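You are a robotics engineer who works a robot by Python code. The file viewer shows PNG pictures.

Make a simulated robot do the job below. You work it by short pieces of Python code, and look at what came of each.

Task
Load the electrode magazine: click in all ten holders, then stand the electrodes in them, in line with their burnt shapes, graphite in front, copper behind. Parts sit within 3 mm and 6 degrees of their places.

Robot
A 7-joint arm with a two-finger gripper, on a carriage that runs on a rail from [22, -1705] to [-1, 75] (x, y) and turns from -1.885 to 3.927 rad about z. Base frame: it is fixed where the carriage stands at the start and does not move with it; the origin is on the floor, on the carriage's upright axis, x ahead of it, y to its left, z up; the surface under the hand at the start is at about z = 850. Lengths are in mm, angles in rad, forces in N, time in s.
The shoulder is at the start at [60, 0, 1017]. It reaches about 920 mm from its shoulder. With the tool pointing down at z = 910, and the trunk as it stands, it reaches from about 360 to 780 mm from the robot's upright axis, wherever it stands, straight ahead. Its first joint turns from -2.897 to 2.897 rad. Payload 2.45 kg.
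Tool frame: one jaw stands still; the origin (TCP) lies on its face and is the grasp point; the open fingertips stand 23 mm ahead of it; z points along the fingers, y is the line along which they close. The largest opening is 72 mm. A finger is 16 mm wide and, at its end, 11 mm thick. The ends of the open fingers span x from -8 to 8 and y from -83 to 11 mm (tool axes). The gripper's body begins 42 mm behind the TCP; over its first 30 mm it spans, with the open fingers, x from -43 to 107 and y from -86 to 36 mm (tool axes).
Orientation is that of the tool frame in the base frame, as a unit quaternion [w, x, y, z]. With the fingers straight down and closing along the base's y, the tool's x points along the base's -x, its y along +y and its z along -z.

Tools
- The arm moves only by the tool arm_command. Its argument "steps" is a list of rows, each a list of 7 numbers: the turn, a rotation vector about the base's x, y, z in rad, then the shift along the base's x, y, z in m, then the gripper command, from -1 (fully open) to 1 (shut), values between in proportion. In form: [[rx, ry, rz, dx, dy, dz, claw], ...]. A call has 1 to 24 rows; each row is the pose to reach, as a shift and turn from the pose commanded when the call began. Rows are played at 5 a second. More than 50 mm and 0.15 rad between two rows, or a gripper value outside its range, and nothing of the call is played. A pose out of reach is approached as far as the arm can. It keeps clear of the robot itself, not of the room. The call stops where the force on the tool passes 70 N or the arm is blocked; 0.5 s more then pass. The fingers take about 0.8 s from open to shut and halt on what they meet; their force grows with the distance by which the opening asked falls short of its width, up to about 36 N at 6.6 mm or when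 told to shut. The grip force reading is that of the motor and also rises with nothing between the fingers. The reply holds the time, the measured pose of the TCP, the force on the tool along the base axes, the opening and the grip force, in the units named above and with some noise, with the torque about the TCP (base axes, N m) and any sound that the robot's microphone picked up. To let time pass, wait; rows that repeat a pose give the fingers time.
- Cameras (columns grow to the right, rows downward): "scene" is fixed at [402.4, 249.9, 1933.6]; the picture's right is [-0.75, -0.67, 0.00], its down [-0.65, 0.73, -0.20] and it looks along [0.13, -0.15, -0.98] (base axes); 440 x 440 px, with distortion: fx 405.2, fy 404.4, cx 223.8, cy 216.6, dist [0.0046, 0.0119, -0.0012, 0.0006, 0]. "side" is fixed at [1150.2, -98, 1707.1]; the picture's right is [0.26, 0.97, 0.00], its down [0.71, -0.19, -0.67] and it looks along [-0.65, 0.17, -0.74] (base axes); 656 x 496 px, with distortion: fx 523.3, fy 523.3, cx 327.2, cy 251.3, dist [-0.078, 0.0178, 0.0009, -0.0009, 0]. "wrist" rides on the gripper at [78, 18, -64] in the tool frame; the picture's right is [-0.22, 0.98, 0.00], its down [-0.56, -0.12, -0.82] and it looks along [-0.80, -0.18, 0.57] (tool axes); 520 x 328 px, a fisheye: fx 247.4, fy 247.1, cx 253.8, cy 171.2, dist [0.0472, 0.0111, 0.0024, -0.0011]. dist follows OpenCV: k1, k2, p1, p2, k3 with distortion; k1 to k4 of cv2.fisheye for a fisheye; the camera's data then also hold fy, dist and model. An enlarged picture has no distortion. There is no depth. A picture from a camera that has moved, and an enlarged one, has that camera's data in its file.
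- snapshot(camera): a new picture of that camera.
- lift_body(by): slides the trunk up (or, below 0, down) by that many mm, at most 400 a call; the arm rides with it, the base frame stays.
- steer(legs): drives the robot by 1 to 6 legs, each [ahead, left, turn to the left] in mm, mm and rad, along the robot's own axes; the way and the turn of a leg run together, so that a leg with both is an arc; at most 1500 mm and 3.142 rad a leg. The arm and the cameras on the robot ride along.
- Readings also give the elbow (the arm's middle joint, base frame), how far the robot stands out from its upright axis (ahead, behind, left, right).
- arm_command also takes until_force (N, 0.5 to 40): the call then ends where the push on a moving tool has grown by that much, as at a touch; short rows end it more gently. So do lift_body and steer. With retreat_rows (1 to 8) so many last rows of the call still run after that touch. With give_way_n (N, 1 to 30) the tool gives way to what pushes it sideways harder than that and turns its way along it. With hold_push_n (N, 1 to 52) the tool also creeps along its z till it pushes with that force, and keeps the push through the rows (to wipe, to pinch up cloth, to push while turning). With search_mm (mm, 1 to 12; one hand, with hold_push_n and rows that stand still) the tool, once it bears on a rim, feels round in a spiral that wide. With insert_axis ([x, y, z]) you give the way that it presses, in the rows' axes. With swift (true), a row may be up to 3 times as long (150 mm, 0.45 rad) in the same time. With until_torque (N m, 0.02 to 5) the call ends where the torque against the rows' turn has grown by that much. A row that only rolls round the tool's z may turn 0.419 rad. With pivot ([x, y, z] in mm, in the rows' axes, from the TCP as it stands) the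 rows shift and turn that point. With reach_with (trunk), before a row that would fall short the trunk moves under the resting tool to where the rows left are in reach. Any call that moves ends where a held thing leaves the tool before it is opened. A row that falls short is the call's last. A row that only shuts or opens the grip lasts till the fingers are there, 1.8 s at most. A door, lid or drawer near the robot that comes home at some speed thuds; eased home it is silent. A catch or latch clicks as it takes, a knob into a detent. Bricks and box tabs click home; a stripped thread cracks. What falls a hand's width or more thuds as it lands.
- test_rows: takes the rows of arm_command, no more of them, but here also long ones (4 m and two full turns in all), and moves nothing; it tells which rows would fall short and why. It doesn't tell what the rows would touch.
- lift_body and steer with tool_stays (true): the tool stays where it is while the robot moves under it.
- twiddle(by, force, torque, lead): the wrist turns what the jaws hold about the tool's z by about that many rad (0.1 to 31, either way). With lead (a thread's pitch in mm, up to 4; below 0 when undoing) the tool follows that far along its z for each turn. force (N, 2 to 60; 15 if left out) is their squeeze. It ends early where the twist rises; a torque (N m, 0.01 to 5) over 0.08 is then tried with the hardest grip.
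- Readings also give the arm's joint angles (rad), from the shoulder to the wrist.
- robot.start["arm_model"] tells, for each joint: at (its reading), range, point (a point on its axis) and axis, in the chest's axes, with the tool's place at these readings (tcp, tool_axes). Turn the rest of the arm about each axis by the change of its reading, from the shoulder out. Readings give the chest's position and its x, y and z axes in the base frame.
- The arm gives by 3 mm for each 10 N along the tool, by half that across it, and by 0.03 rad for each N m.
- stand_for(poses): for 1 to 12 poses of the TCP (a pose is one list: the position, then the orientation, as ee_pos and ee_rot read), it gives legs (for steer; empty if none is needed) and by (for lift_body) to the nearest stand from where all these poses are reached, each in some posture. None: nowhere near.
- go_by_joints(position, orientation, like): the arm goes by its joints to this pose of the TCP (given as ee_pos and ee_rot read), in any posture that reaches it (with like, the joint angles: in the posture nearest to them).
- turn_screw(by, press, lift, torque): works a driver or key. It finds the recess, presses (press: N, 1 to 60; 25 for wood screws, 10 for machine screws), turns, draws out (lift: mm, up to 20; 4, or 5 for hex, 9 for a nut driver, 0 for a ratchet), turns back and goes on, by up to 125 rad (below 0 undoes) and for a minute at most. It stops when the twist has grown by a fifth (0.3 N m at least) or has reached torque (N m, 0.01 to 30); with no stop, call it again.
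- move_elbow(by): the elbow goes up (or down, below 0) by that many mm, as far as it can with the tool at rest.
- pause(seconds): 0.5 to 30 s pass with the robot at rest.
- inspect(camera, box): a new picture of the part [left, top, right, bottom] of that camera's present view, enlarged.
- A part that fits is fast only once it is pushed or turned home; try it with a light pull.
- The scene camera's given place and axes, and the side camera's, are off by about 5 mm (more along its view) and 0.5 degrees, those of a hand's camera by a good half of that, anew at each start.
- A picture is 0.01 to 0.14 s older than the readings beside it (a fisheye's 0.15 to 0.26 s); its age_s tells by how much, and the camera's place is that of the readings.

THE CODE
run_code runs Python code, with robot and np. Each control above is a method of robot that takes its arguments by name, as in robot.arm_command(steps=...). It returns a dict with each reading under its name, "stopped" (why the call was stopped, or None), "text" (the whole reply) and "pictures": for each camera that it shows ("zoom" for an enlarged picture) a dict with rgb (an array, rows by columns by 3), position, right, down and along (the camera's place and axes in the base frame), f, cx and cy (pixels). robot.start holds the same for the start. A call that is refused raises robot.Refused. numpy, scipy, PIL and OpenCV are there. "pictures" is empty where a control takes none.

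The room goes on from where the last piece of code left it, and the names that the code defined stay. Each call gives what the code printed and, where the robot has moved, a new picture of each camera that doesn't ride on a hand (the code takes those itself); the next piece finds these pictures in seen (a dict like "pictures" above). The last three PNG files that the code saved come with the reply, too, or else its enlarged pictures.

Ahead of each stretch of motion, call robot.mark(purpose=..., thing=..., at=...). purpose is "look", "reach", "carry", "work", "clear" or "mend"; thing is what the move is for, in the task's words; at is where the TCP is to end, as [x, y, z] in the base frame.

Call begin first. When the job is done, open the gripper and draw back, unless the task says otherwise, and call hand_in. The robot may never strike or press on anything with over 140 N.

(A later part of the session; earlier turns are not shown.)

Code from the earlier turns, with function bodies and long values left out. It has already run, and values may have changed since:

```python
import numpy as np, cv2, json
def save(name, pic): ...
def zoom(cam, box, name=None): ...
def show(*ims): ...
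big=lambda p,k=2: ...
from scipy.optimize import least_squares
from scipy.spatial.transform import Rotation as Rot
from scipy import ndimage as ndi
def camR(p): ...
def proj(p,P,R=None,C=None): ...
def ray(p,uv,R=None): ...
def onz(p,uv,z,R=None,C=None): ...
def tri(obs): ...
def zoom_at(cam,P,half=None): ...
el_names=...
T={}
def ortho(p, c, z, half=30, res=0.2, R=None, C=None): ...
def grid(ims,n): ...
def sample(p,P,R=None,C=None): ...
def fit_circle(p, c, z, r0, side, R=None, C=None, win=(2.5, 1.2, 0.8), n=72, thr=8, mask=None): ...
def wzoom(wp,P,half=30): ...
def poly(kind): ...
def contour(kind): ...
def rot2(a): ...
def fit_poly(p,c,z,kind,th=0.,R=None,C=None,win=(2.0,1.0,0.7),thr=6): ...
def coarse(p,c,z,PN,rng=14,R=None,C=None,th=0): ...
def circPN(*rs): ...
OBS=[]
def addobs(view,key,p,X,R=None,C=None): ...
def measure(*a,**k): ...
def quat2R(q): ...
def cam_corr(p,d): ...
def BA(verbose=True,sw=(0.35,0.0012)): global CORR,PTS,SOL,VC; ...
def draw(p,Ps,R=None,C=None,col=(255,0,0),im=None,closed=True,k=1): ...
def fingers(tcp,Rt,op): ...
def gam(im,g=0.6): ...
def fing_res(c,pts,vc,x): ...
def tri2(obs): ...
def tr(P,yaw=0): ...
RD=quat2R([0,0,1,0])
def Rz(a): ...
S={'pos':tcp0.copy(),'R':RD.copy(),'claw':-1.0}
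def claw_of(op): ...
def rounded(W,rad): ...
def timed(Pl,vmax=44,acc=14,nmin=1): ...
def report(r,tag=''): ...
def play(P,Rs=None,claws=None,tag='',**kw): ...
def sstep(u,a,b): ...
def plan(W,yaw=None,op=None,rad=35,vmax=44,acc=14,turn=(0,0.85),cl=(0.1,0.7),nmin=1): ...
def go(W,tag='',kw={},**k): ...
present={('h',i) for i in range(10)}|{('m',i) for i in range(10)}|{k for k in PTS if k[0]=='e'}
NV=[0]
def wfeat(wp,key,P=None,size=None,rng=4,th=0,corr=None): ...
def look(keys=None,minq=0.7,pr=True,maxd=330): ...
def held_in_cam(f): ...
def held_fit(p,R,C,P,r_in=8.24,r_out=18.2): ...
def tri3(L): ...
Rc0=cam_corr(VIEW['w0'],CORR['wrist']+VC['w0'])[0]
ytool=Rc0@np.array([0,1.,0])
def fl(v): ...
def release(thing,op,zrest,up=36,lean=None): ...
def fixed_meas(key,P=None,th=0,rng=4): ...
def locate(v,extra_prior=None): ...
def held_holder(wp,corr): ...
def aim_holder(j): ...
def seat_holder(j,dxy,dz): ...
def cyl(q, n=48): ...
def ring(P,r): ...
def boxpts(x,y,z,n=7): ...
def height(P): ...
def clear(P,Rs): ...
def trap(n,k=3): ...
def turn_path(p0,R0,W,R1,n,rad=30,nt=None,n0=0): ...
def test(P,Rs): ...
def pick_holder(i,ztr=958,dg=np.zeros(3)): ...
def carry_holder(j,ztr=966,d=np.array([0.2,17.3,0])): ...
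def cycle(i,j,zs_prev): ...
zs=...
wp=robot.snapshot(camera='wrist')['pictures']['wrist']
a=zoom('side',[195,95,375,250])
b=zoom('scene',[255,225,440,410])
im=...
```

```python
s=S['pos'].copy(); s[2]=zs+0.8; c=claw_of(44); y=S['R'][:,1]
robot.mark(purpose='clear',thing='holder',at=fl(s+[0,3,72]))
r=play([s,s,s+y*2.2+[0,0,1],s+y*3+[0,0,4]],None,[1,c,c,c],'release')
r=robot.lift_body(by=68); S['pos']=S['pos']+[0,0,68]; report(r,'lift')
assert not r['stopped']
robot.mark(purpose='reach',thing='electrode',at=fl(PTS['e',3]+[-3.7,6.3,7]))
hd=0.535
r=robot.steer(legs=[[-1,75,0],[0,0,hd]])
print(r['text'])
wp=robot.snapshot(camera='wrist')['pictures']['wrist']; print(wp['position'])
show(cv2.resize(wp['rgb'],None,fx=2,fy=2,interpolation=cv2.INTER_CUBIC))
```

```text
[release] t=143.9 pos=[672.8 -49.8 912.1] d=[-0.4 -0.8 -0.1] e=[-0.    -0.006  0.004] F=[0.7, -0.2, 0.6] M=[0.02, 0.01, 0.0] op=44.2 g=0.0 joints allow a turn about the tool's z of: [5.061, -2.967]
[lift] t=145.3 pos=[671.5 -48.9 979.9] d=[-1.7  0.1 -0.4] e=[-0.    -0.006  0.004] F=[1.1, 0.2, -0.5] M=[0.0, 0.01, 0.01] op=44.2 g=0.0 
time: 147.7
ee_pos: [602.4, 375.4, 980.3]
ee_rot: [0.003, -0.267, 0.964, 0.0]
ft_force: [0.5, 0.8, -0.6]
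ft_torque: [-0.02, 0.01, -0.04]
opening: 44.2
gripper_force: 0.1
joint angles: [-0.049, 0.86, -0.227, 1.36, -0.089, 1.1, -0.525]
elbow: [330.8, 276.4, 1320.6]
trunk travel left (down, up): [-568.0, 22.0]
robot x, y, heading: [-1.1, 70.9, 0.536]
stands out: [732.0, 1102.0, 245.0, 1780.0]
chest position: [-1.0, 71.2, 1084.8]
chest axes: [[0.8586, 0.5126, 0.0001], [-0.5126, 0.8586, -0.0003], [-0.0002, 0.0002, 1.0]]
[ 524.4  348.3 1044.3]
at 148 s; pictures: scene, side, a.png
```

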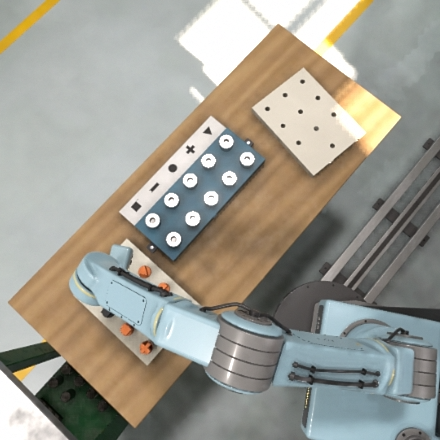

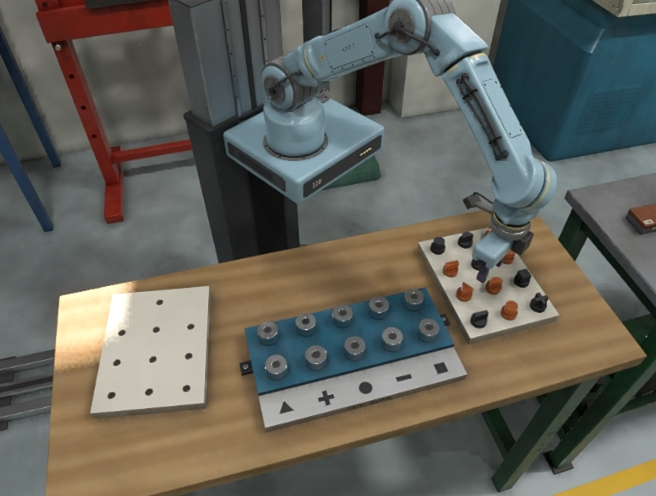

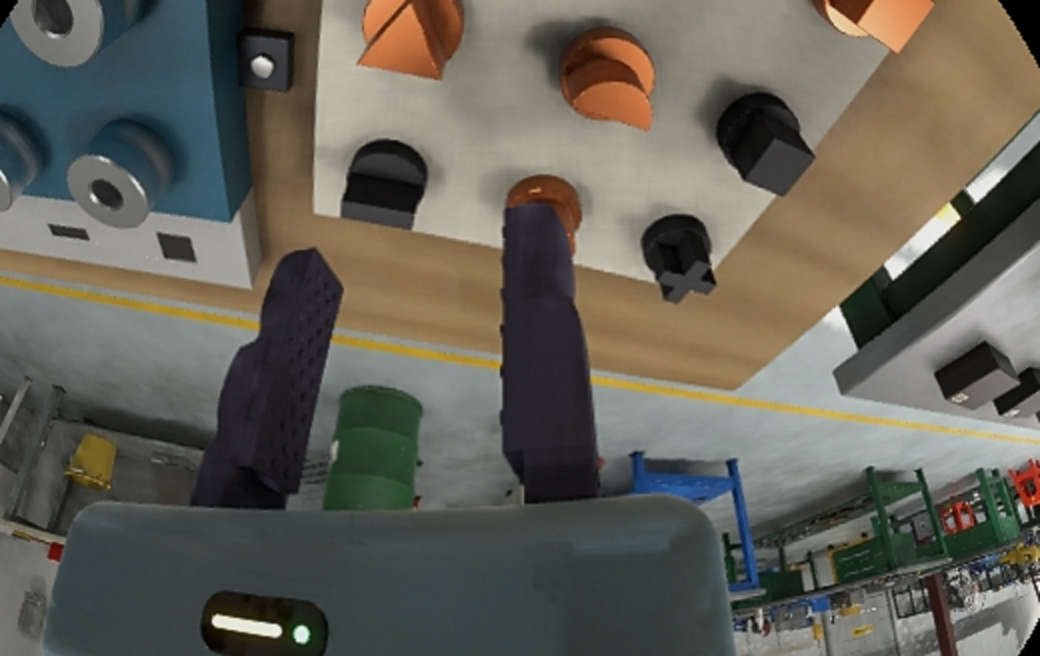

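```python
for j in range(10):
    X,q=fixed_meas(('H',j)); print(j,(X-PTS['H',j]).round(2),q)
S['R']=Rz(0.536)@RD
wp,ims,D=look(pr=True,maxd=260); v='w%02d'%NV[0]
d,n,e,cov=locate(v); corr=CORR['wrist']+d; print(d,n,e)
R,C=cam_corr(wp,corr)
CT=np.array([72.8,17.2,-59.6])
Rtool=R.T@Rc0@RD; print('tool rot err',Rot.from_matrix(Rtool@S['R'].T).as_rotvec())
pv=C-Rtool@CT; print('tcp by vision',pv, 'by reading',r['ee_pos'],'by chain',Rz(0.536)@S['pos']+[-1,71.5,0])
S['pos']=0.6*pv+0.4*np.array(r['ee_pos'])
for P in ([661.7,475.5,906],[661.7,475.5,965],[661.7,490,965],[674,-60,990],[463,472,906],[465,338,906]):
    print(P,test([P],[RD]))
```

```text
0 [-0.05  0.12 -0.16] [array([1.   , 8.137]), array([0.917, 8.278])]
1 [-0.11  0.29  0.01] [array([0.972, 8.113]), array([0.819, 8.21 ])]
2 [-0.23  0.21  0.05] [array([1.   , 8.113]), array([0.764, 8.192])]
3 [ 0.25 -0.18 -0.11] [array([1.  , 8.13]), array([0.931, 8.27 ])]
4 [-0.06 -0.19  0.08] [array([1.  , 8.19]), array([0.819, 8.208])]
5 [-0.1  -0.08 -0.1 ] [array([1.   , 8.097]), array([0.861, 8.216])]
6 [-0.09 -0.06 -0.14] [array([1.   , 8.085]), array([0.847, 8.25 ])]
7 [ 0.02 -0.27  0.13] [array([0.986, 8.11 ]), array([0.944, 8.257])]
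8 [-0.06 -0.13  0.09] [array([1.   , 8.128]), array([0.819, 8.2  ])]
9 [-0.   -0.21 -0.1 ] [array([1.   , 8.153]), array([0.903, 8.234])]
   ('H', 4) [-3.89  3.15] [0.21 9.51]
   ('e', 0) [-4.16  2.67] [0.77 0.06 0.04]
   ('e', 1) [ 1.2 -3.6] [  0.29 -11.67  -4.71]
   ('e', 2) [ 0.18 -2.25] [ 0.39 -0.43  0.06]
   ('e', 3) [-3.21  1.85] [ 0.39 -1.45  0.02]
   ('e', 5) [-5.33 -0.1 ] [ 0.25 -2.04  0.09]
   ('e', 8) [-3.8  -1.91] [ 0.36 -0.71  0.04]
[-2.6513419   2.31653186 -0.24753563  0.00090648  0.00110308  0.00061279] 1 0.025924183743365952
tool rot err [-0.00076184 -0.00838537  0.00724748]
tcp by vision [603.54382227 372.29811553 982.91524336] by reading [602.4, 375.4, 980.3] by chain [602.78862234 373.20626705 980.25      ]
[661.7, 475.5, 906] every row is in reach
[661.7, 475.5, 965] every row is in reach
[661.7, 490, 965] every row is in reach
[674, -60, 990] every row is in reach
[463, 472, 906] every row is in reach
[465, 338, 906] every row is in reach
at 148 s; pictures: scene, side, 437_zoom.png, 438_zoom.png, 439_zoom.png
```

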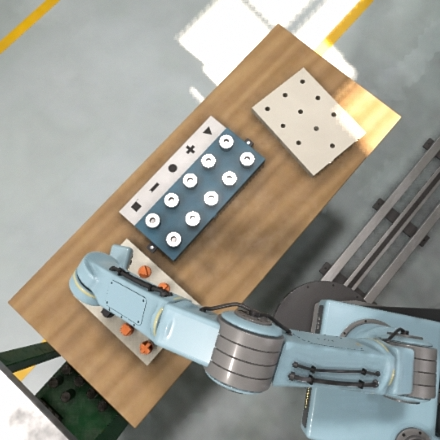

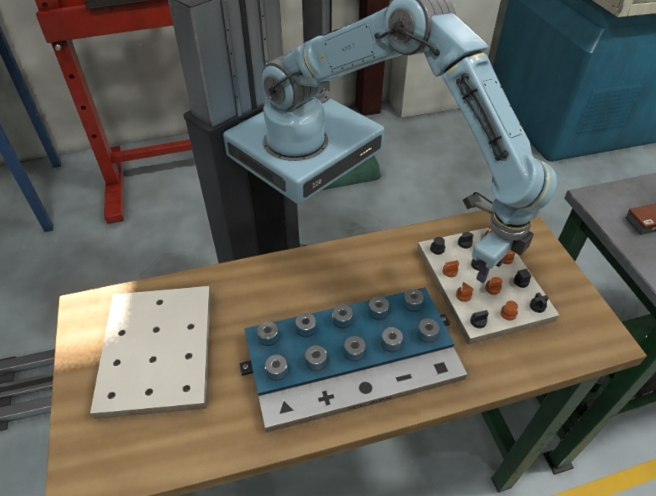

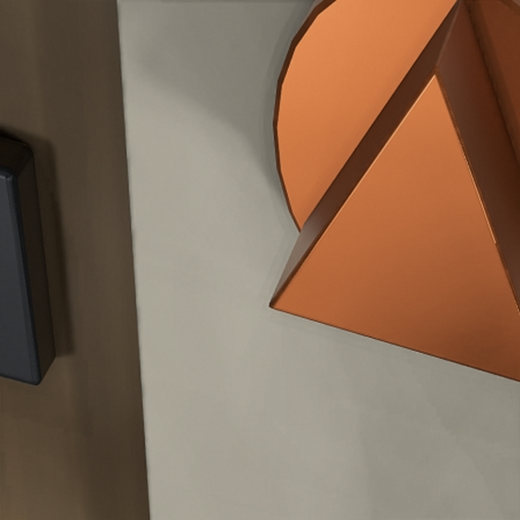

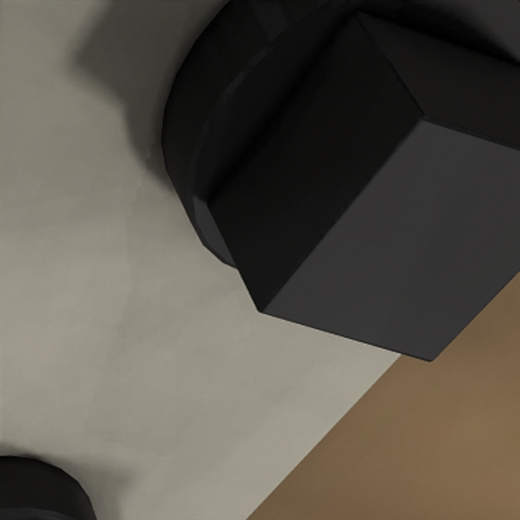

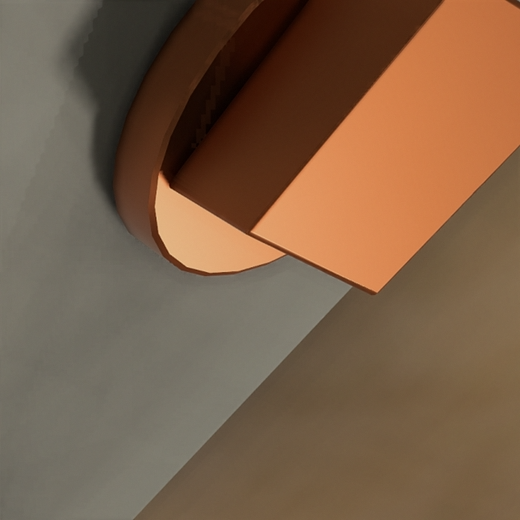

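```python
OBS[:]=[o for o in OBS if o[0]!=v]
S['pos']=np.array([602.6,374.3,980.3])
TH=0.014
EK={'tri':dict(hw=7.3,w=21.9,yaw=np.pi/6),'bar':dict(hw=13.9,w=27.8,yaw=0),'cross':dict(hw=13.9,w=27.8,yaw=0),'square':dict(hw=10,w=20,yaw=0),'round':dict(hw=11.75,w=23.5,yaw=0)}
def kind_of(i): return el_names[i].split('_')[1]
i=3; k=EK[kind_of(i)]; Rk=Rz(k['yaw']+TH)@RD
g=PTS['e',i]+Rk[:,1]*k['hw']; g[2]=906.5
robot.mark(purpose='reach',thing='copper triangle electrode',at=fl(g))
t=g+Rk[:,1]*4.5+[0,0,31]
P,Rs,cl=plan([t+[0,0,22],t+[0,0,0.8]],yaw=k['yaw']+TH,op=k['w']+10,rad=30,acc=11)
r=play(P+[t],Rs+Rs[-1:],cl+cl[-1:],'hover e3')
def wfeat(wp,key,P=None,size=None,rng=4,th=0,corr=None):
    P=PTS[key] if P is None else P
    corr=CORR['wrist'] if corr is None else corr
    R,C=cam_corr(wp,corr)
    size=size or {'m':11,'h':22,'H':22,'e':20,'E':20}[key[0]]
    t=np.linspace(0,2*np.pi,16); uv=proj(wp,P+size*np.c_[np.cos(t),np.sin(t),0*t],R,C); c=proj(wp,P,R,C)[0]
    qq=R@(P-C)
    if not(8<c[0]<512 and 8<c[1]<245) or np.arccos(qq[2]/np.linalg.norm(qq))>1.05: return None
    box=[int(max(0,uv[:,0].min()-3)),int(max(0,uv[:,1].min()-3)),int(min(520,uv[:,0].max()+4)),int(min(328,uv[:,1].max()+4))]
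    try: p=zoom('wrist',box)
    except robot.Refused as e: return None
    R,C=cam_corr(p,corr)
    a=measure(p,key[0],key[1],P,R,C,rng=rng,th=th or (TH if key[0]=='e' else 0))
    return None if a is None else (p,R,C,a)
def fit_poly(p,c,z,kind,th=0.,R=None,C=None,win=(1.5,1.0,0.7),thr=5):
    P,N=contour(kind); q=np.r_[c[0],c[1],th,0.]
    for w in win:
        s=np.arange(-w-0.6,w+0.6,0.05)
        Pw=P@rot2(q[2]).T+q[:2]; Nw=N@rot2(q[2]).T
        pts=Pw[:,None]+Nw[:,None]*(s+q[3])[None,:,None]
        v,ok=sample(p,np.c_[pts.reshape(-1,2),np.full(pts.size//2,z)],R,C)
        v=v.reshape(len(P),len(s),3); ok=ok.reshape(len(P),-1).all(1)
        g=np.linalg.norm(ndi.gaussian_filter1d(v,3,axis=1,order=1),axis=2)*20
        E=[];I=[]
        for k in range(len(P)):
            gg=g[k]; m=gg.max()
            if not ok[k]: continue
            idx=[j for j in range(2,len(s)-2) if gg[j]>=gg[j-1] and gg[j]>=gg[j+1] and gg[j]>max(thr,0.3*m)]
            if idx: E.append(pts[k,idx[0]]); I.append(k)
        E=np.array(E)
        f=lambda q: np.r_[(((E-q[:2])@rot2(q[2])-P[I])*N[I]).sum(1)-q[3],0.5*q[3],(30 if kind=='round' else 0.3)*(q[2]-th)]
        if kind=='round':
            f=lambda q: np.r_[np.linalg.norm(E-q[:2],axis=1)-11.7-q[3],0.5*q[3],q[2]-th]
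        q=least_squares(f,q,loss='soft_l1',f_scale=0.15).x
        q=least_squares(f,q,loss='cauchy',f_scale=0.15).x
    return np.r_[q[:2],z],q[2],q[3],(np.abs(f(q)[:-2])<0.3).sum()/len(P)
def where(pr=True,rng=4):
    wp,ims,D=look(pr=pr,maxd=230); v='w%02d'%NV[0]
    d,n,e,cov=locate(v); corr=CORR['wrist']+d
    R,C=cam_corr(wp,corr); Rtool=R.T@Rc0@RD
    pv=C-Rtool@CT
    print('   n',n,'res',None if e is None else round(e,2),'tcp-cmd',(pv-S['pos']).round(2),'rot',Rot.from_matrix(Rtool@S['R'].T).as_rotvec().round(4))
    return wp,corr,pv,Rtool,ims,n
wp,corr,pv,Rtool,ims,n=where()
show(cv2.resize(wp['rgb'],None,fx=2,fy=2,interpolation=cv2.INTER_CUBIC),grid(ims,4))
```

```text
[hover e3] t=149.1 pos=[591.2 338.4 936.4] d=[-0.5 -0.3 -1.1] e=[ 0.004 -0.005  0.003] F=[0.1, 0.2, -0.1] M=[0.04, -0.02, 0.03] op=31.8 g=0.1 joints allow a turn about the tool's z of: [5.061, -3.142]
   ('H', 4) [-2.05  0.96] [0.92 8.2 ]
   ('H', 9) [-1.43  0.9 ] [0.97 8.18]
   ('e', 0) [-1.71  0.5 ] [0.91 0.02 0.02]
   ('e', 1) [-3.02  2.03] [ 0.46 -1.9   0.01]
   ('e', 3) [-1.12  0.45] [ 0.96 -0.11  0.02]
   ('e', 5) [-1.49  0.53] [1.   0.07 0.02]
   ('e', 7) [-1.17  0.35] [0.99 0.02 0.02]
   ('e', 8) [-1.35  0.24] [ 0.97 -0.02  0.02]
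   n 7 res 0.17 tcp-cmd [-0.37 -0.32  0.05] rot [ 0.0015 -0.0047  0.0035]
at 149 s; pictures: scene, side, a.png, b.png
```

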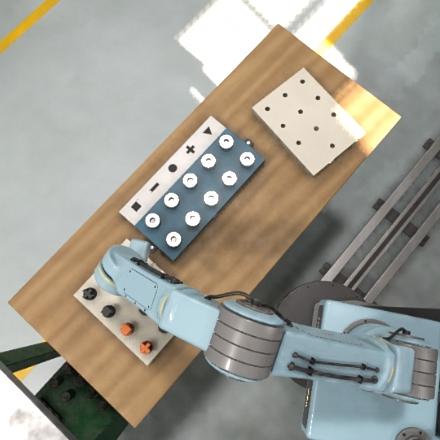

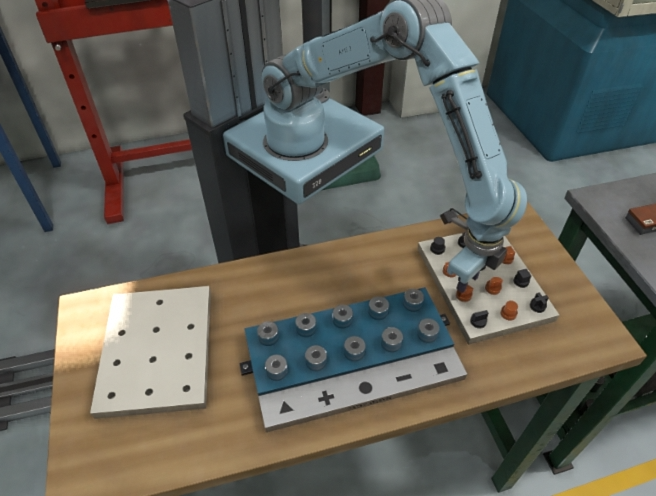

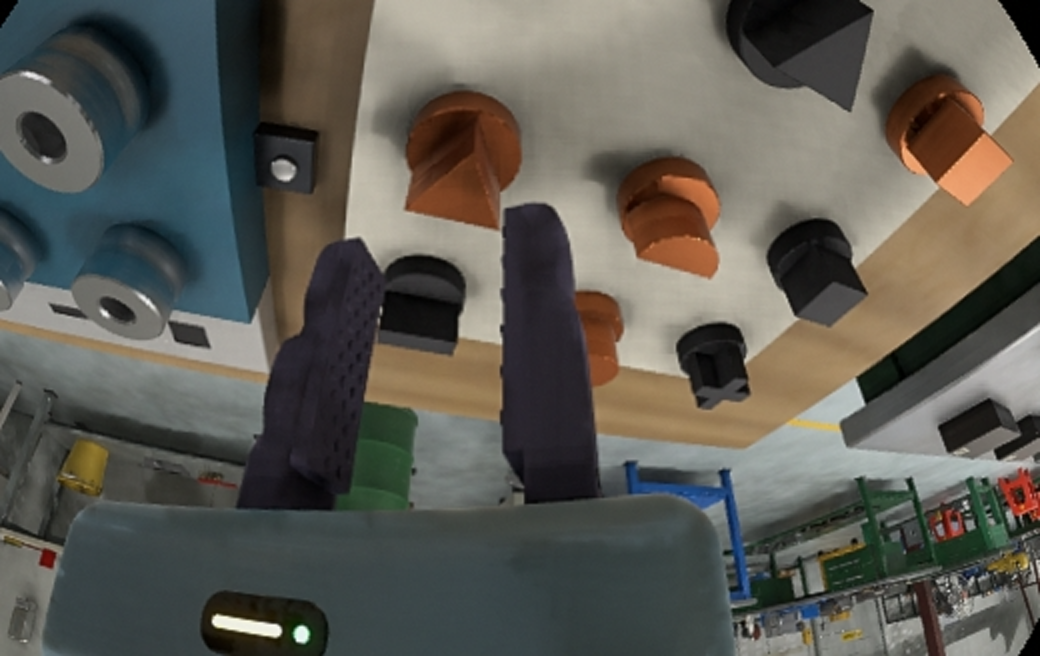

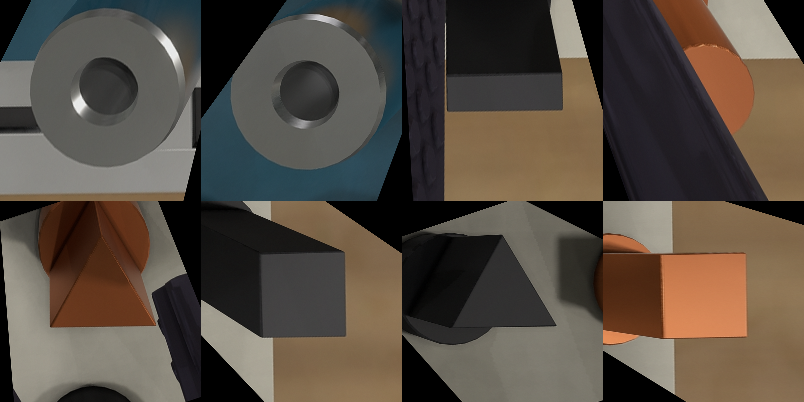

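```python
yk=Rk[:,1]
g=PTS['e',i]+yk*(k['hw']-0.7)+[0.3,0.3,0]; g[2]=906.5
P,Rs,cl=plan([g+yk*4+[0,0,12],g+yk*2.4+[0,0,2],g],rad=[5,2],acc=10)
P+=[g,g]; Rs+=[Rs[-1]]*2; cl+=[cl[-1],1]
r=play(P,Rs,cl,'grip e3')
present.discard(('e',i))
wp,corr,pv,Rtool,ims,n=where()
f=wfeat(wp,('e',i),corr=corr); print(f[3],PTS['e',i])
Ec=held_in_cam(f); print(Ec,Ec@ytool)
show(cv2.resize(wp['rgb'],None,fx=2,fy=2,interpolation=cv2.INTER_CUBIC),draw(f[0],[np.c_[poly('tri')@rot2(f[3][3]).T+f[3][0][:2],np.full(3,f[3][0][2])],ring(np.r_[f[3][0][:2],881.2],16)],f[1],f[2],k=2))
```

```text
[grip e3] t=150.9 pos=[594.3 334.3 907.7] d=[-0.3 -0.3  1.2] e=[ 0.004 -0.005  0.003] F=[-0.4, -0.2, -0.1] M=[0.0, 0.05, 0.02] op=21.5 g=36.1 mean force: [0.29, 0.17, 0.1] | joints allow a turn about the tool's z of: [5.061, -3.142]
   ('H', 4) [ 0.2  -0.29] [0.93 8.26]
   ('e', 0) [0.52 0.38] [0.59 0.06 0.02]
   ('e', 1) [-0.09  3.27] [ 0.42 -2.14  0.01]
   ('e', 2) [0.61 1.65] [1.   0.25 0.01]
   ('e', 5) [0.22 1.73] [1.   0.13 0.02]
   ('e', 7) [-0.15  0.73] [0.97 0.06 0.02]
   n 4 res 0.19 tcp-cmd [-0.04  0.25 -0.65] rot [ 0.0014 -0.0038  0.004 ]
(array([597.83065795, 329.24902033, 899.16190252]), np.float64(0.7971014492753623), np.float64(-0.07467182519865494), np.float64(0.016122260506882147)) [597.70824023 328.58914682 899.16190252]
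[ -7.11856006 -10.5989505  100.36551464] -23.63079452147551
at 151 s; pictures: scene, side, a.png, b.png
```

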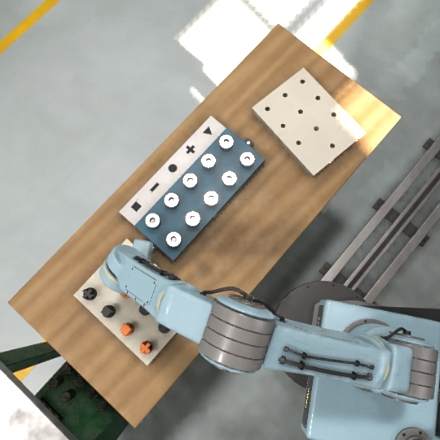

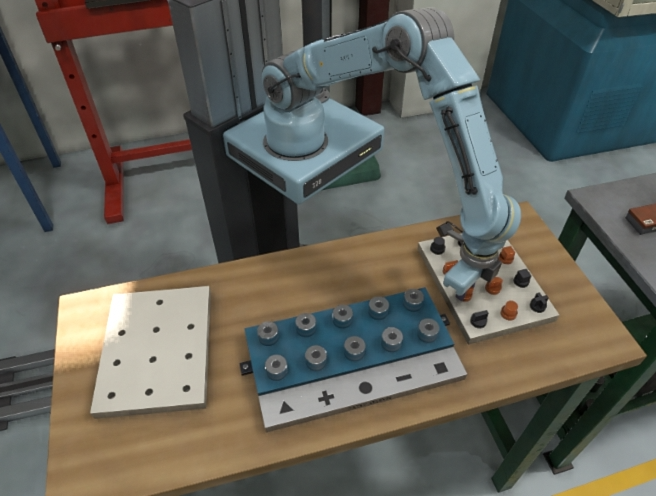

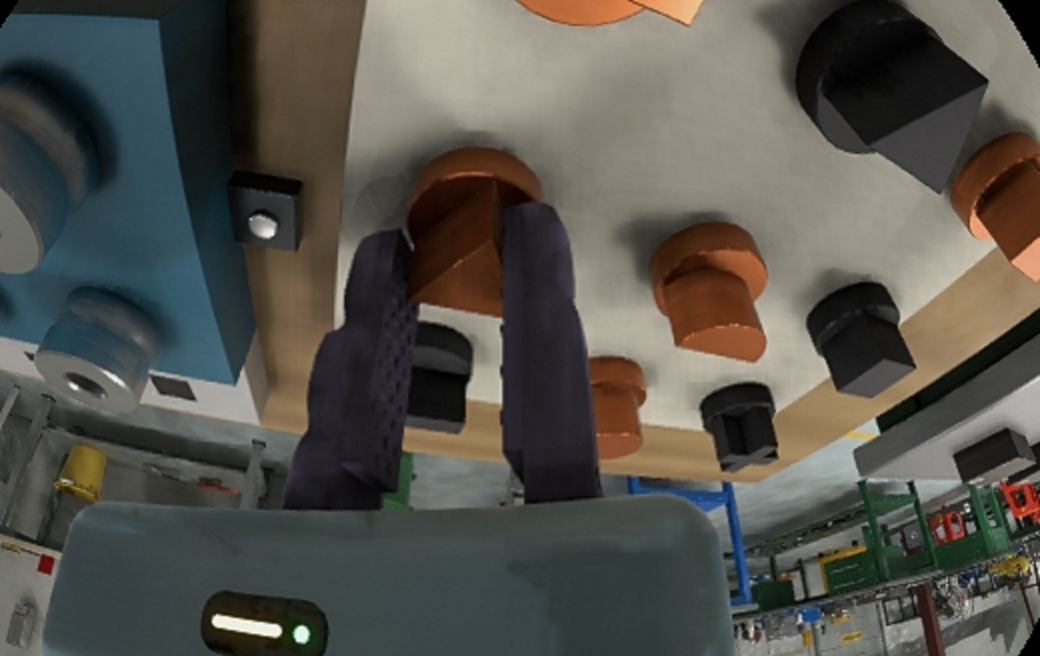

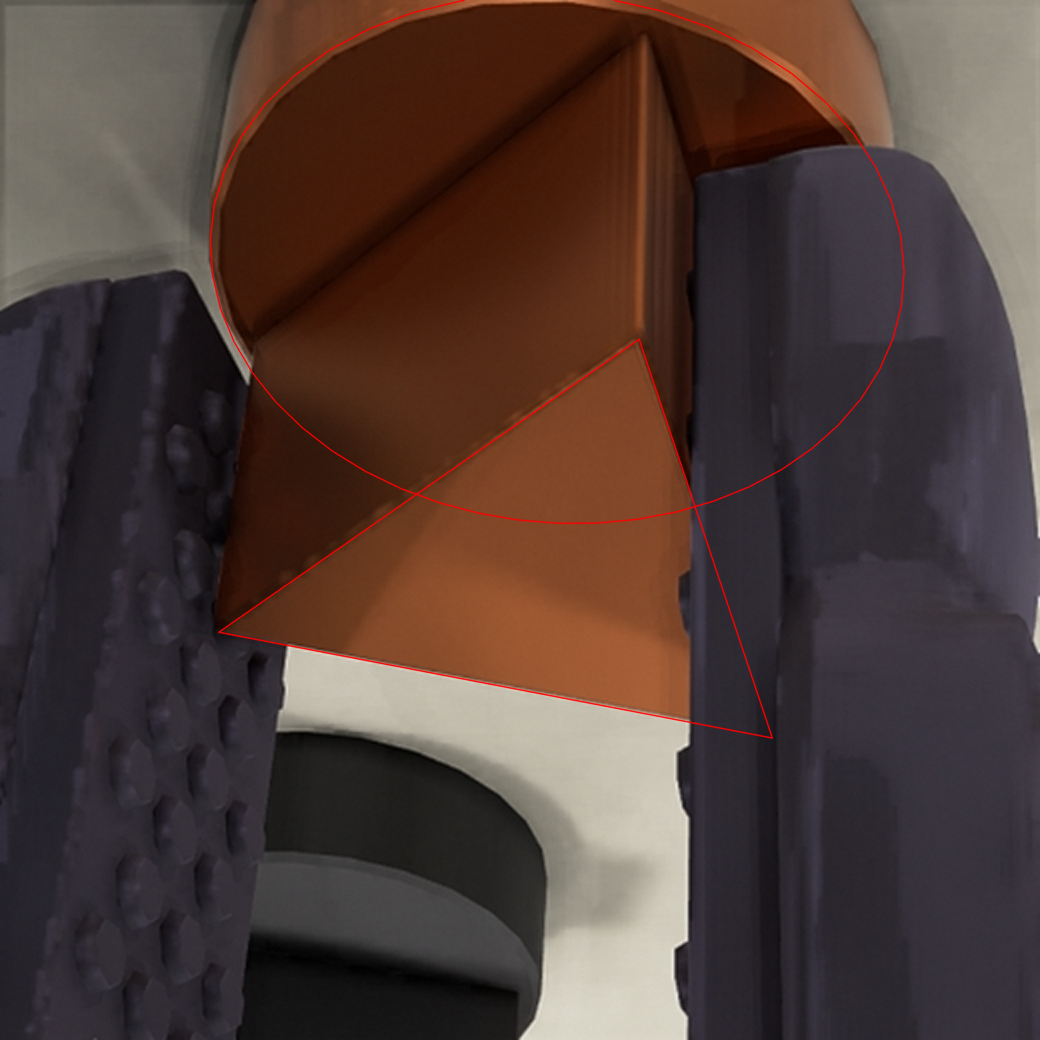

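```python
ZH=905.4; ZT=871.2
def ename(i): 
    m,kd=el_names[i].split('_'); return {'g':'graphite','c':'copper'}[m]+' '+{'tri':'triangle'}.get(kd,kd)+' electrode'
def carry_el(i,j,ztr=986,via=None):
    k=EK[kind_of(i)]; yk=S['R'][:,1]; s=S['pos']
    S['zseat']=s[2]+ZH-ZT
    t=PTS['H',j]+yk*(k['hw']-1.0); t[2]=S['zseat']+29
    robot.mark(purpose='carry',thing=ename(i),at=fl([t[0],t[1],S['zseat']]))
    W=[[s[0],s[1],ztr],[t[0],t[1],ztr],t+[0,0,1]]
    P,Rs,cl=plan(W,rad=[(48,40),(50,15)],vmax=40,acc=12)
    assert len(P)<24,len(P)
    return play(P+[t],Rs+Rs[-1:],cl+cl[-1:],'hover H%d'%j)
def aim_el(i,j,Ec):
    wp,corr,pv,Rtool,ims,n=where(pr=False)
    R,C=cam_corr(wp,corr); Ep=C+R.T@Ec
    f=wfeat(wp,('e',i),P=Ep,corr=corr,rng=3)
    slip=f[3][0]-Ep
    down=R.T@S['down_c']
    tip=f[3][0]+down*40
    dd=(PTS['H',j]-tip)[:2]
    print('   slip',slip[:2].round(2),'q',np.round(f[3][1:],3),'down',down.round(4),'top-cmd',(Ep-S['pos']).round(2),'corr',dd.round(2))
    return dd,slip,f,wp
S['down_c']=cam_corr(wp,corr)[0]@np.array([0,0,-1.])
r=carry_el(3,5)
dd,slip,f,wp=aim_el(3,5,Ec)
ps_=zoom_at('side',PTS['H',5]+[0,0,25])
show(cv2.resize(wp['rgb'],None,fx=2,fy=2,interpolation=cv2.INTER_CUBIC),ps_)
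```

```text
[hover H5] t=154.7 pos=[595.2 -65.3 969.1] d=[-1.8  0.5 -0.6] e=[ 0.004 -0.005  0.003] F=[0.5, -0.3, -2.6] M=[0.0, 0.0, 0.0] op=21.5 g=36.2 joints allow a turn about the tool's z of: [5.934, -2.443]
   n 3 res 0.15 tcp-cmd [-0.12 -0.52 -0.47] rot [ 0.0019 -0.0039  0.0048]
   slip [-0.08  0.12] q [ 0.71  -0.02   0.022] down [ 0.0001  0.0005 -1.    ] top-cmd [ 3.12 -6.08 -7.16] corr [0.18 0.52]
at 155 s; pictures: scene, side, a.png, b.png
```

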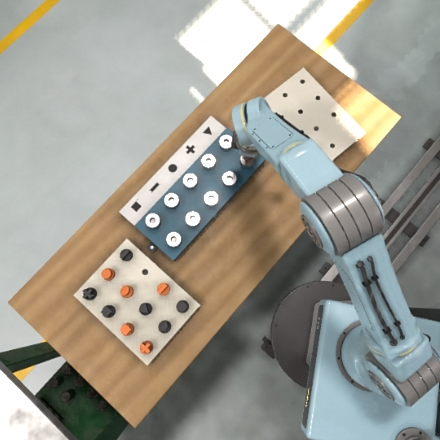

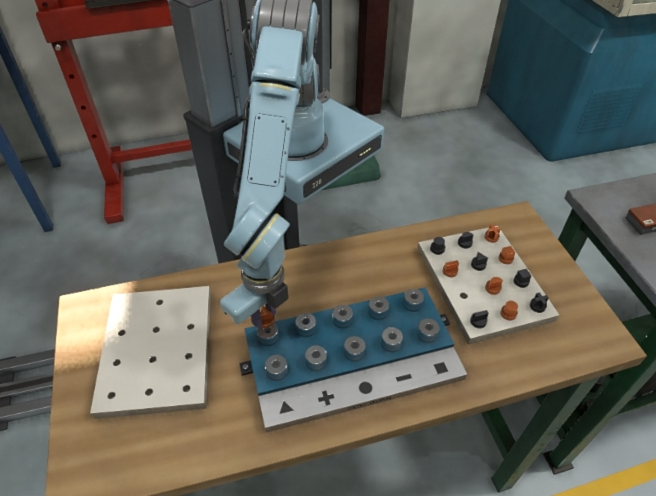

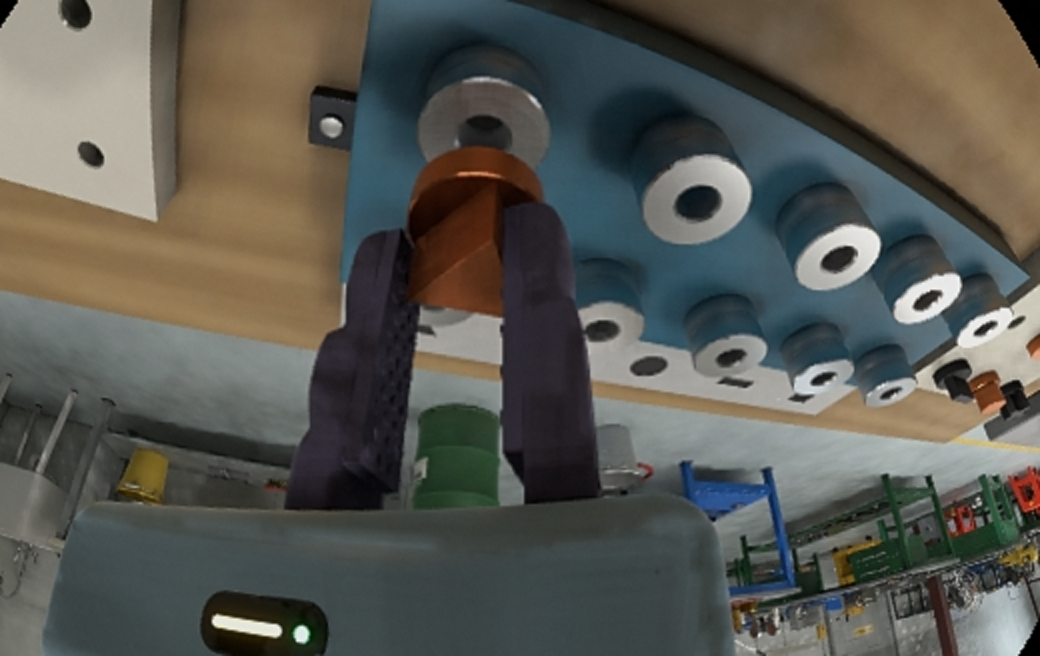

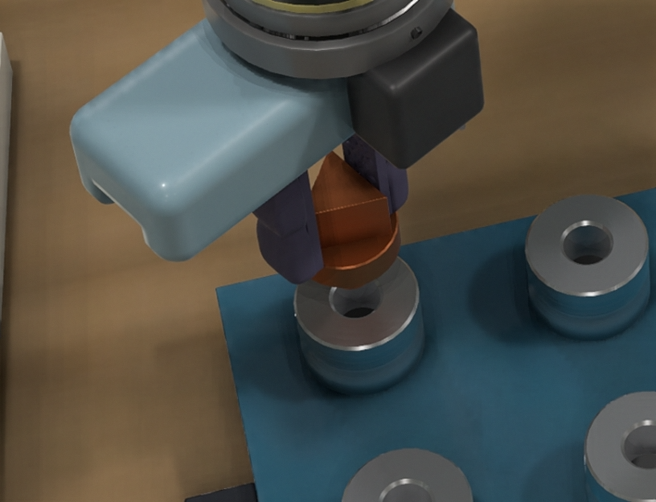

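```python
def lower_el(dd):
    s=S['pos'].copy(); t=s[:2]+dd; zs=S['zseat']
    zz=list(np.linspace(s[2],zs+1.5,7)[1:])+[zs-1.0,zs-1.0]
    return play([np.r_[t,z] for z in zz],tag='lower',until_force=12)
r=lower_el(dd)
wp,corr,pv,Rtool,ims,n=where(pr=False)
R,C=cam_corr(wp,corr); print('top',C+R.T@Ec,PTS['H',5])
ps_=zoom_at('side',PTS['H',5]+[0,0,15])
show(cv2.resize(wp['rgb'],None,fx=2,fy=2,interpolation=cv2.INTER_CUBIC),ps_)
```

```text
[lower] t=156.4 pos=[596.6 -64.2 941.7] d=[-0.6  1.1  2. ] e=[ 0.001 -0.004  0.003] F=[-1.0, 0.2, 3.3] M=[0.06, 0.06, 0.02] op=21.5 g=36.0 joints allow a turn about the tool's z of: [5.934, -2.443]
   n 3 res 0.11 tcp-cmd [-0.48 -0.87  0.65] rot [ 0.0019 -0.003   0.0047]
top [599.97022955 -71.74734844 933.65344133] [600.26401148 -71.25266047 905.38827934]
at 156 s; pictures: scene, side, a.png, b.png
```

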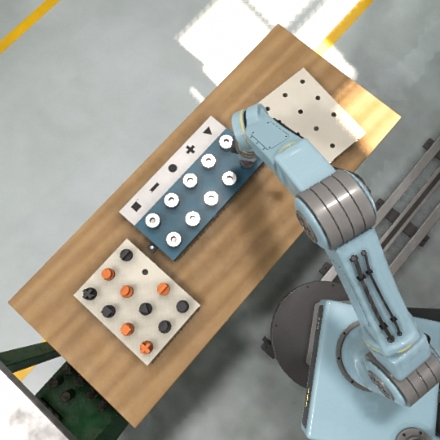

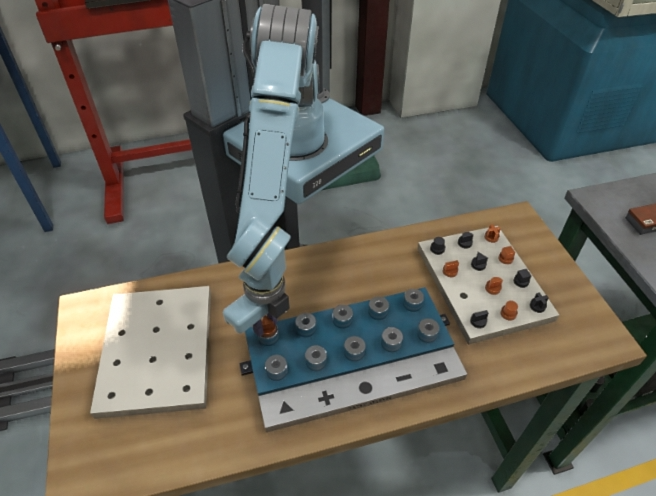

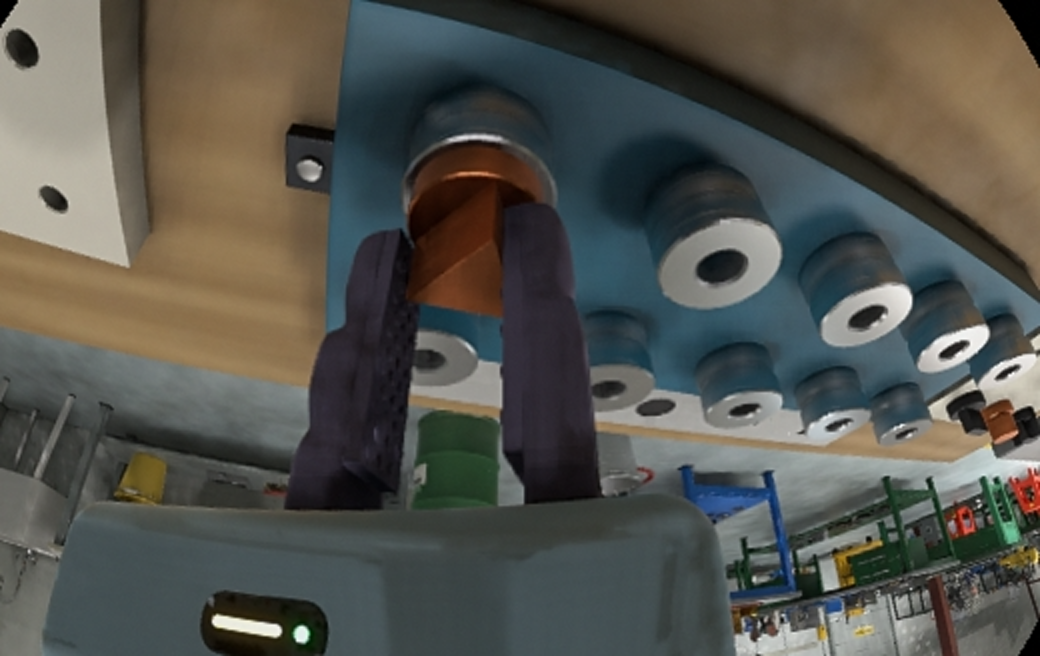

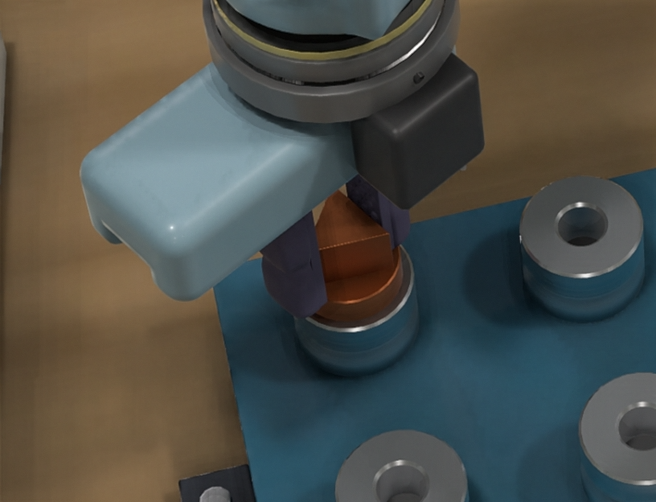

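```python
PLACED={}
def release_el(i,j):
    k=EK[kind_of(i)]; s=S['pos'].copy(); y=S['R'][:,1]; c=claw_of(k['w']+9)
    P=[s,s+y*2.2+[0,0,0.8],s+y*3.5+[0,0,7],s+y*4+[0,0,18],s+y*4+[0,0,28]]
    robot.mark(purpose='clear',thing=ename(i),at=fl(P[-1]))
    r=play(P,None,[c]*5,'release'); PLACED[j]=i; present.discard(('H',j)); return r
def pick_el(i,ztr=976,dg=np.zeros(3)):
    k=EK[kind_of(i)]; yw=k['yaw']+TH; yk=(Rz(yw)@RD)[:,1]; s=S['pos']
    g=PTS['e',i]+yk*(k['hw']-0.6)+[0.2,0.3,0]+dg; g[2]=906.5
    robot.mark(purpose='reach',thing=ename(i),at=fl(g))
    a=g+yk*4.5
    P,Rs,cl=plan([[s[0],s[1],ztr],[a[0],a[1],ztr],g+yk*4.2+[0,0,12],g+yk*2.4+[0,0,2],g],yaw=yw,turn=(0.1,0.7),op=k['w']+10,rad=[(8,25),(70,40),5,2],vmax=47,acc=15)
    P+=[g,g]; Rs+=[Rs[-1]]*2; cl+=[cl[-1],1]
    assert len(P)<=24,len(P)
    r=play(P,Rs,cl,'grip e%d'%i); present.discard(('e',i))
    assert not r['stopped'] and abs(r['opening']-k['w'])<2.5
    wp,corr,pv,Rtool,ims,n=where(pr=False)
    f=wfeat(wp,('e',i),corr=corr); Ec=held_in_cam(f)
    S['down_c']=cam_corr(wp,corr)[0]@np.array([0,0,-1.])
    sc=(-16.2-k['hw'])/(Ec@ytool)
    print('   held',(f[3][0]-PTS['e',i]).round(2),np.round(f[3][1:],3),'scale by y',round(sc,4))
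    return Ec,f,wp
def do_el(i,j,prev,**kw):
    release_el(*prev)
    Ec,f,wp=pick_el(i)
    assert f[3][1]>0.55 and np.abs(f[3][0]-PTS['e',i]).max()<2
    r=carry_el(i,j,**kw)
    assert not r['stopped'] and abs(r['opening']-EK[kind_of(i)]['w'])<2.5
    S['Ec']=Ec
    dd,slip,f,wp=aim_el(i,j,Ec)
    assert np.abs(dd).max()<3.5 and np.abs(slip).max()<1
    r=lower_el(dd)
    wp,corr,pv,Rtool,ims,n=where(pr=False)
    R,C=cam_corr(wp,corr); e=C+R.T@Ec-PTS['H',j]-[0,0,28]; print('   top vs place',e.round(2))
    show(cv2.resize(wp['rgb'],None,fx=2,fy=2,interpolation=cv2.INTER_CUBIC),zoom_at('side',PTS['H',j]+[0,0,15]))
    assert not r['stopped'] and np.abs(e).max()<1.6
do_el(7,0,(3,5))
```

```text
[release] t=158.5 pos=[595.7 -61.1 967.5] d=[ 0.5  0.8 -0.2] e=[ 0.001 -0.004  0.003] F=[-0.3, 0.3, 0.2] M=[-0.02, 0.03, 0.01] op=30.6 g=0.1 joints allow a turn about the tool's z of: [5.934, -2.443]
[grip e7] t=162.6 pos=[527.1 399.7 907.2] d=[-0.4 -0.2  0.7] e=[-0.004 -0.009  0.003] F=[2.3, -3.6, 0.2] M=[-0.12, -0.06, 0.01] op=21.2 g=36.1 mean force: [0.84, -1.56, 0.59] | joints allow a turn about the tool's z of: [5.061, -3.316]
   n 3 res 0.08 tcp-cmd [-0.77  0.28 -0.12] rot [-0.0017 -0.0078  0.0022]
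   held [0.02 0.82 0.  ] [ 0.681 -0.314  0.024] scale by y 0.9808
[hover H0] t=166.6 pos=[671.  -63.9 971.3] d=[-0.3  0.9  1.6] e=[ 0.    -0.008  0.005] F=[0.6, 0.6, -0.4] M=[-0.01, 0.02, 0.04] op=21.2 g=35.7 joints allow a turn about the tool's z of: [5.585, -2.094]
   n 3 res 0.12 tcp-cmd [0.24 0.24 2.25] rot [ 0.0003 -0.0039  0.0018]
   slip [-0.45  0.54] q [ 0.739 -0.026  0.028] down [-0.0039  0.002  -1.    ] top-cmd [ 4.24 -5.26 -4.99] corr [-0.4  -0.76]
[lower] t=168.4 pos=[670.5 -65.  941.4] d=[-0.4  0.6  1.7] e=[ 0.002 -0.006  0.005] F=[-0.8, 1.4, 1.4] M=[0.06, 0.01, 0.0] op=21.2 g=35.9 joints allow a turn about the tool's z of: [5.585, -2.094]
   n 4 res 0.1 tcp-cmd [0.37 0.28 1.  ] rot [-0.     -0.0056  0.002 ]
   top vs place [ 0.74 -0.58  0.07]
at 168 s; pictures: scene, side, a.png, b.png
```

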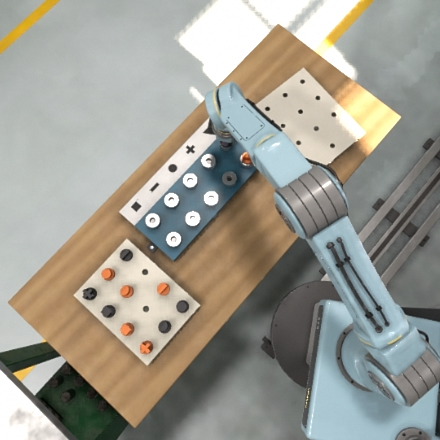

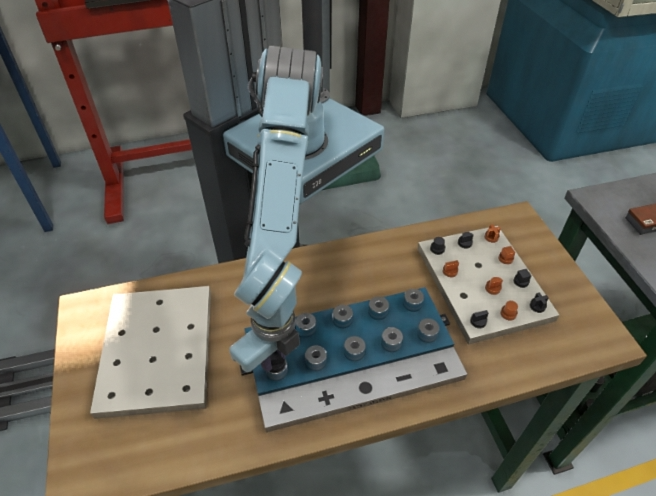

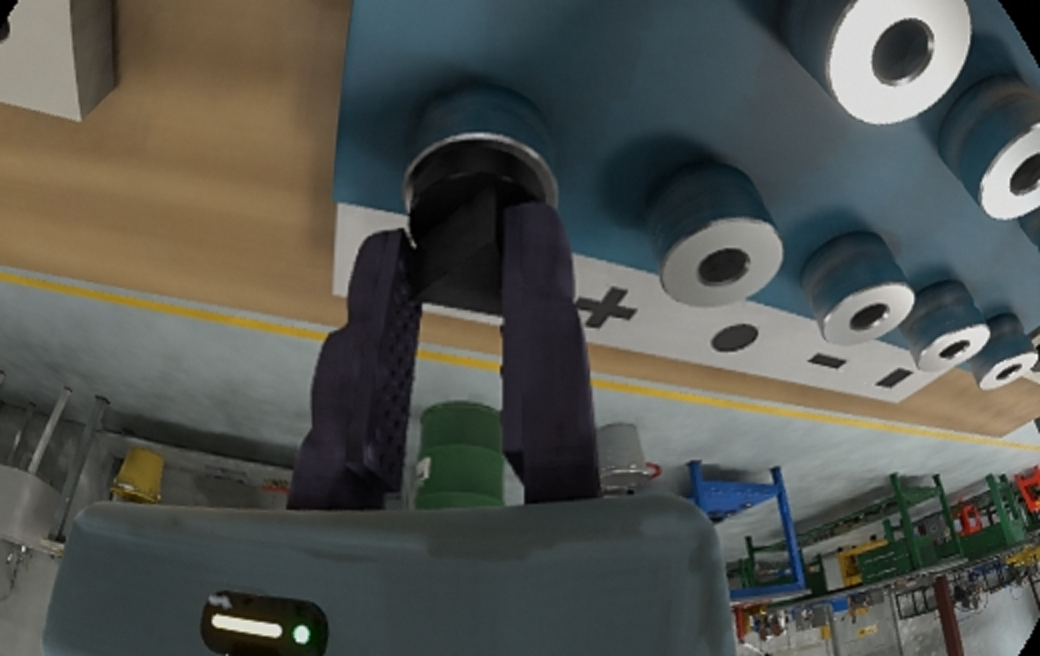

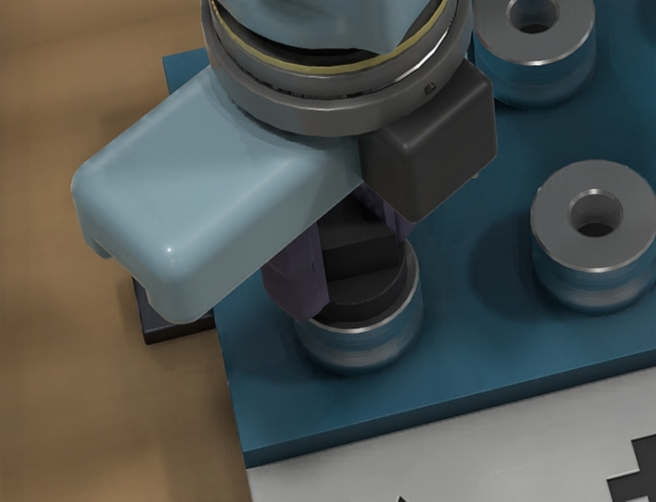

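```python
do_el(11,6,(7,0))
```

```text
[release] t=170.2 pos=[668.1 -60.7 967.6] d=[-0.7  1.4 -0.1] e=[ 0.    -0.008  0.005] F=[0.2, -0.3, -0.3] M=[-0.02, 0.0, 0.01] op=31.2 g=0.1 joints allow a turn about the tool's z of: [5.585, -2.094]
[grip e11] t=174.7 pos=[461.9 473.  908.1] d=[-1.7  0.4  1.6] e=[-0.01  -0.006  0.004] F=[-0.1, -3.6, 0.4] M=[-0.06, -0.01, -0.01] op=27.4 g=35.8 mean force: [-0.43, -0.94, 0.21] | joints allow a turn about the tool's z of: [4.363, -4.014]
   n 0 res None tcp-cmd [-0.97  0.09  2.49] rot [-0.0068 -0.0068  0.0048]
   held [ 3.97 -0.54  0.  ] [0.773 0.104 0.025] scale by y 0.9571
Traceback (most recent call last):
  File "code54", line 1, in <module>
    do_el(11,6,(7,0))
    ~~~~~^^^^^^^^^^^^
  File "code53", line 27, in do_el
    assert f[3][1]>0.55 and np.abs(f[3][0]-PTS['e',i]).max()<2
           ^^^^^^^^^^^^^^^^^^^^^^^^^^^^^^^^^^^^^^^^^^^^^^^^^^^
AssertionError
at 175 s; pictures: scene, side, 516_zoom.png, 517_zoom.png, 518_zoom.png
```

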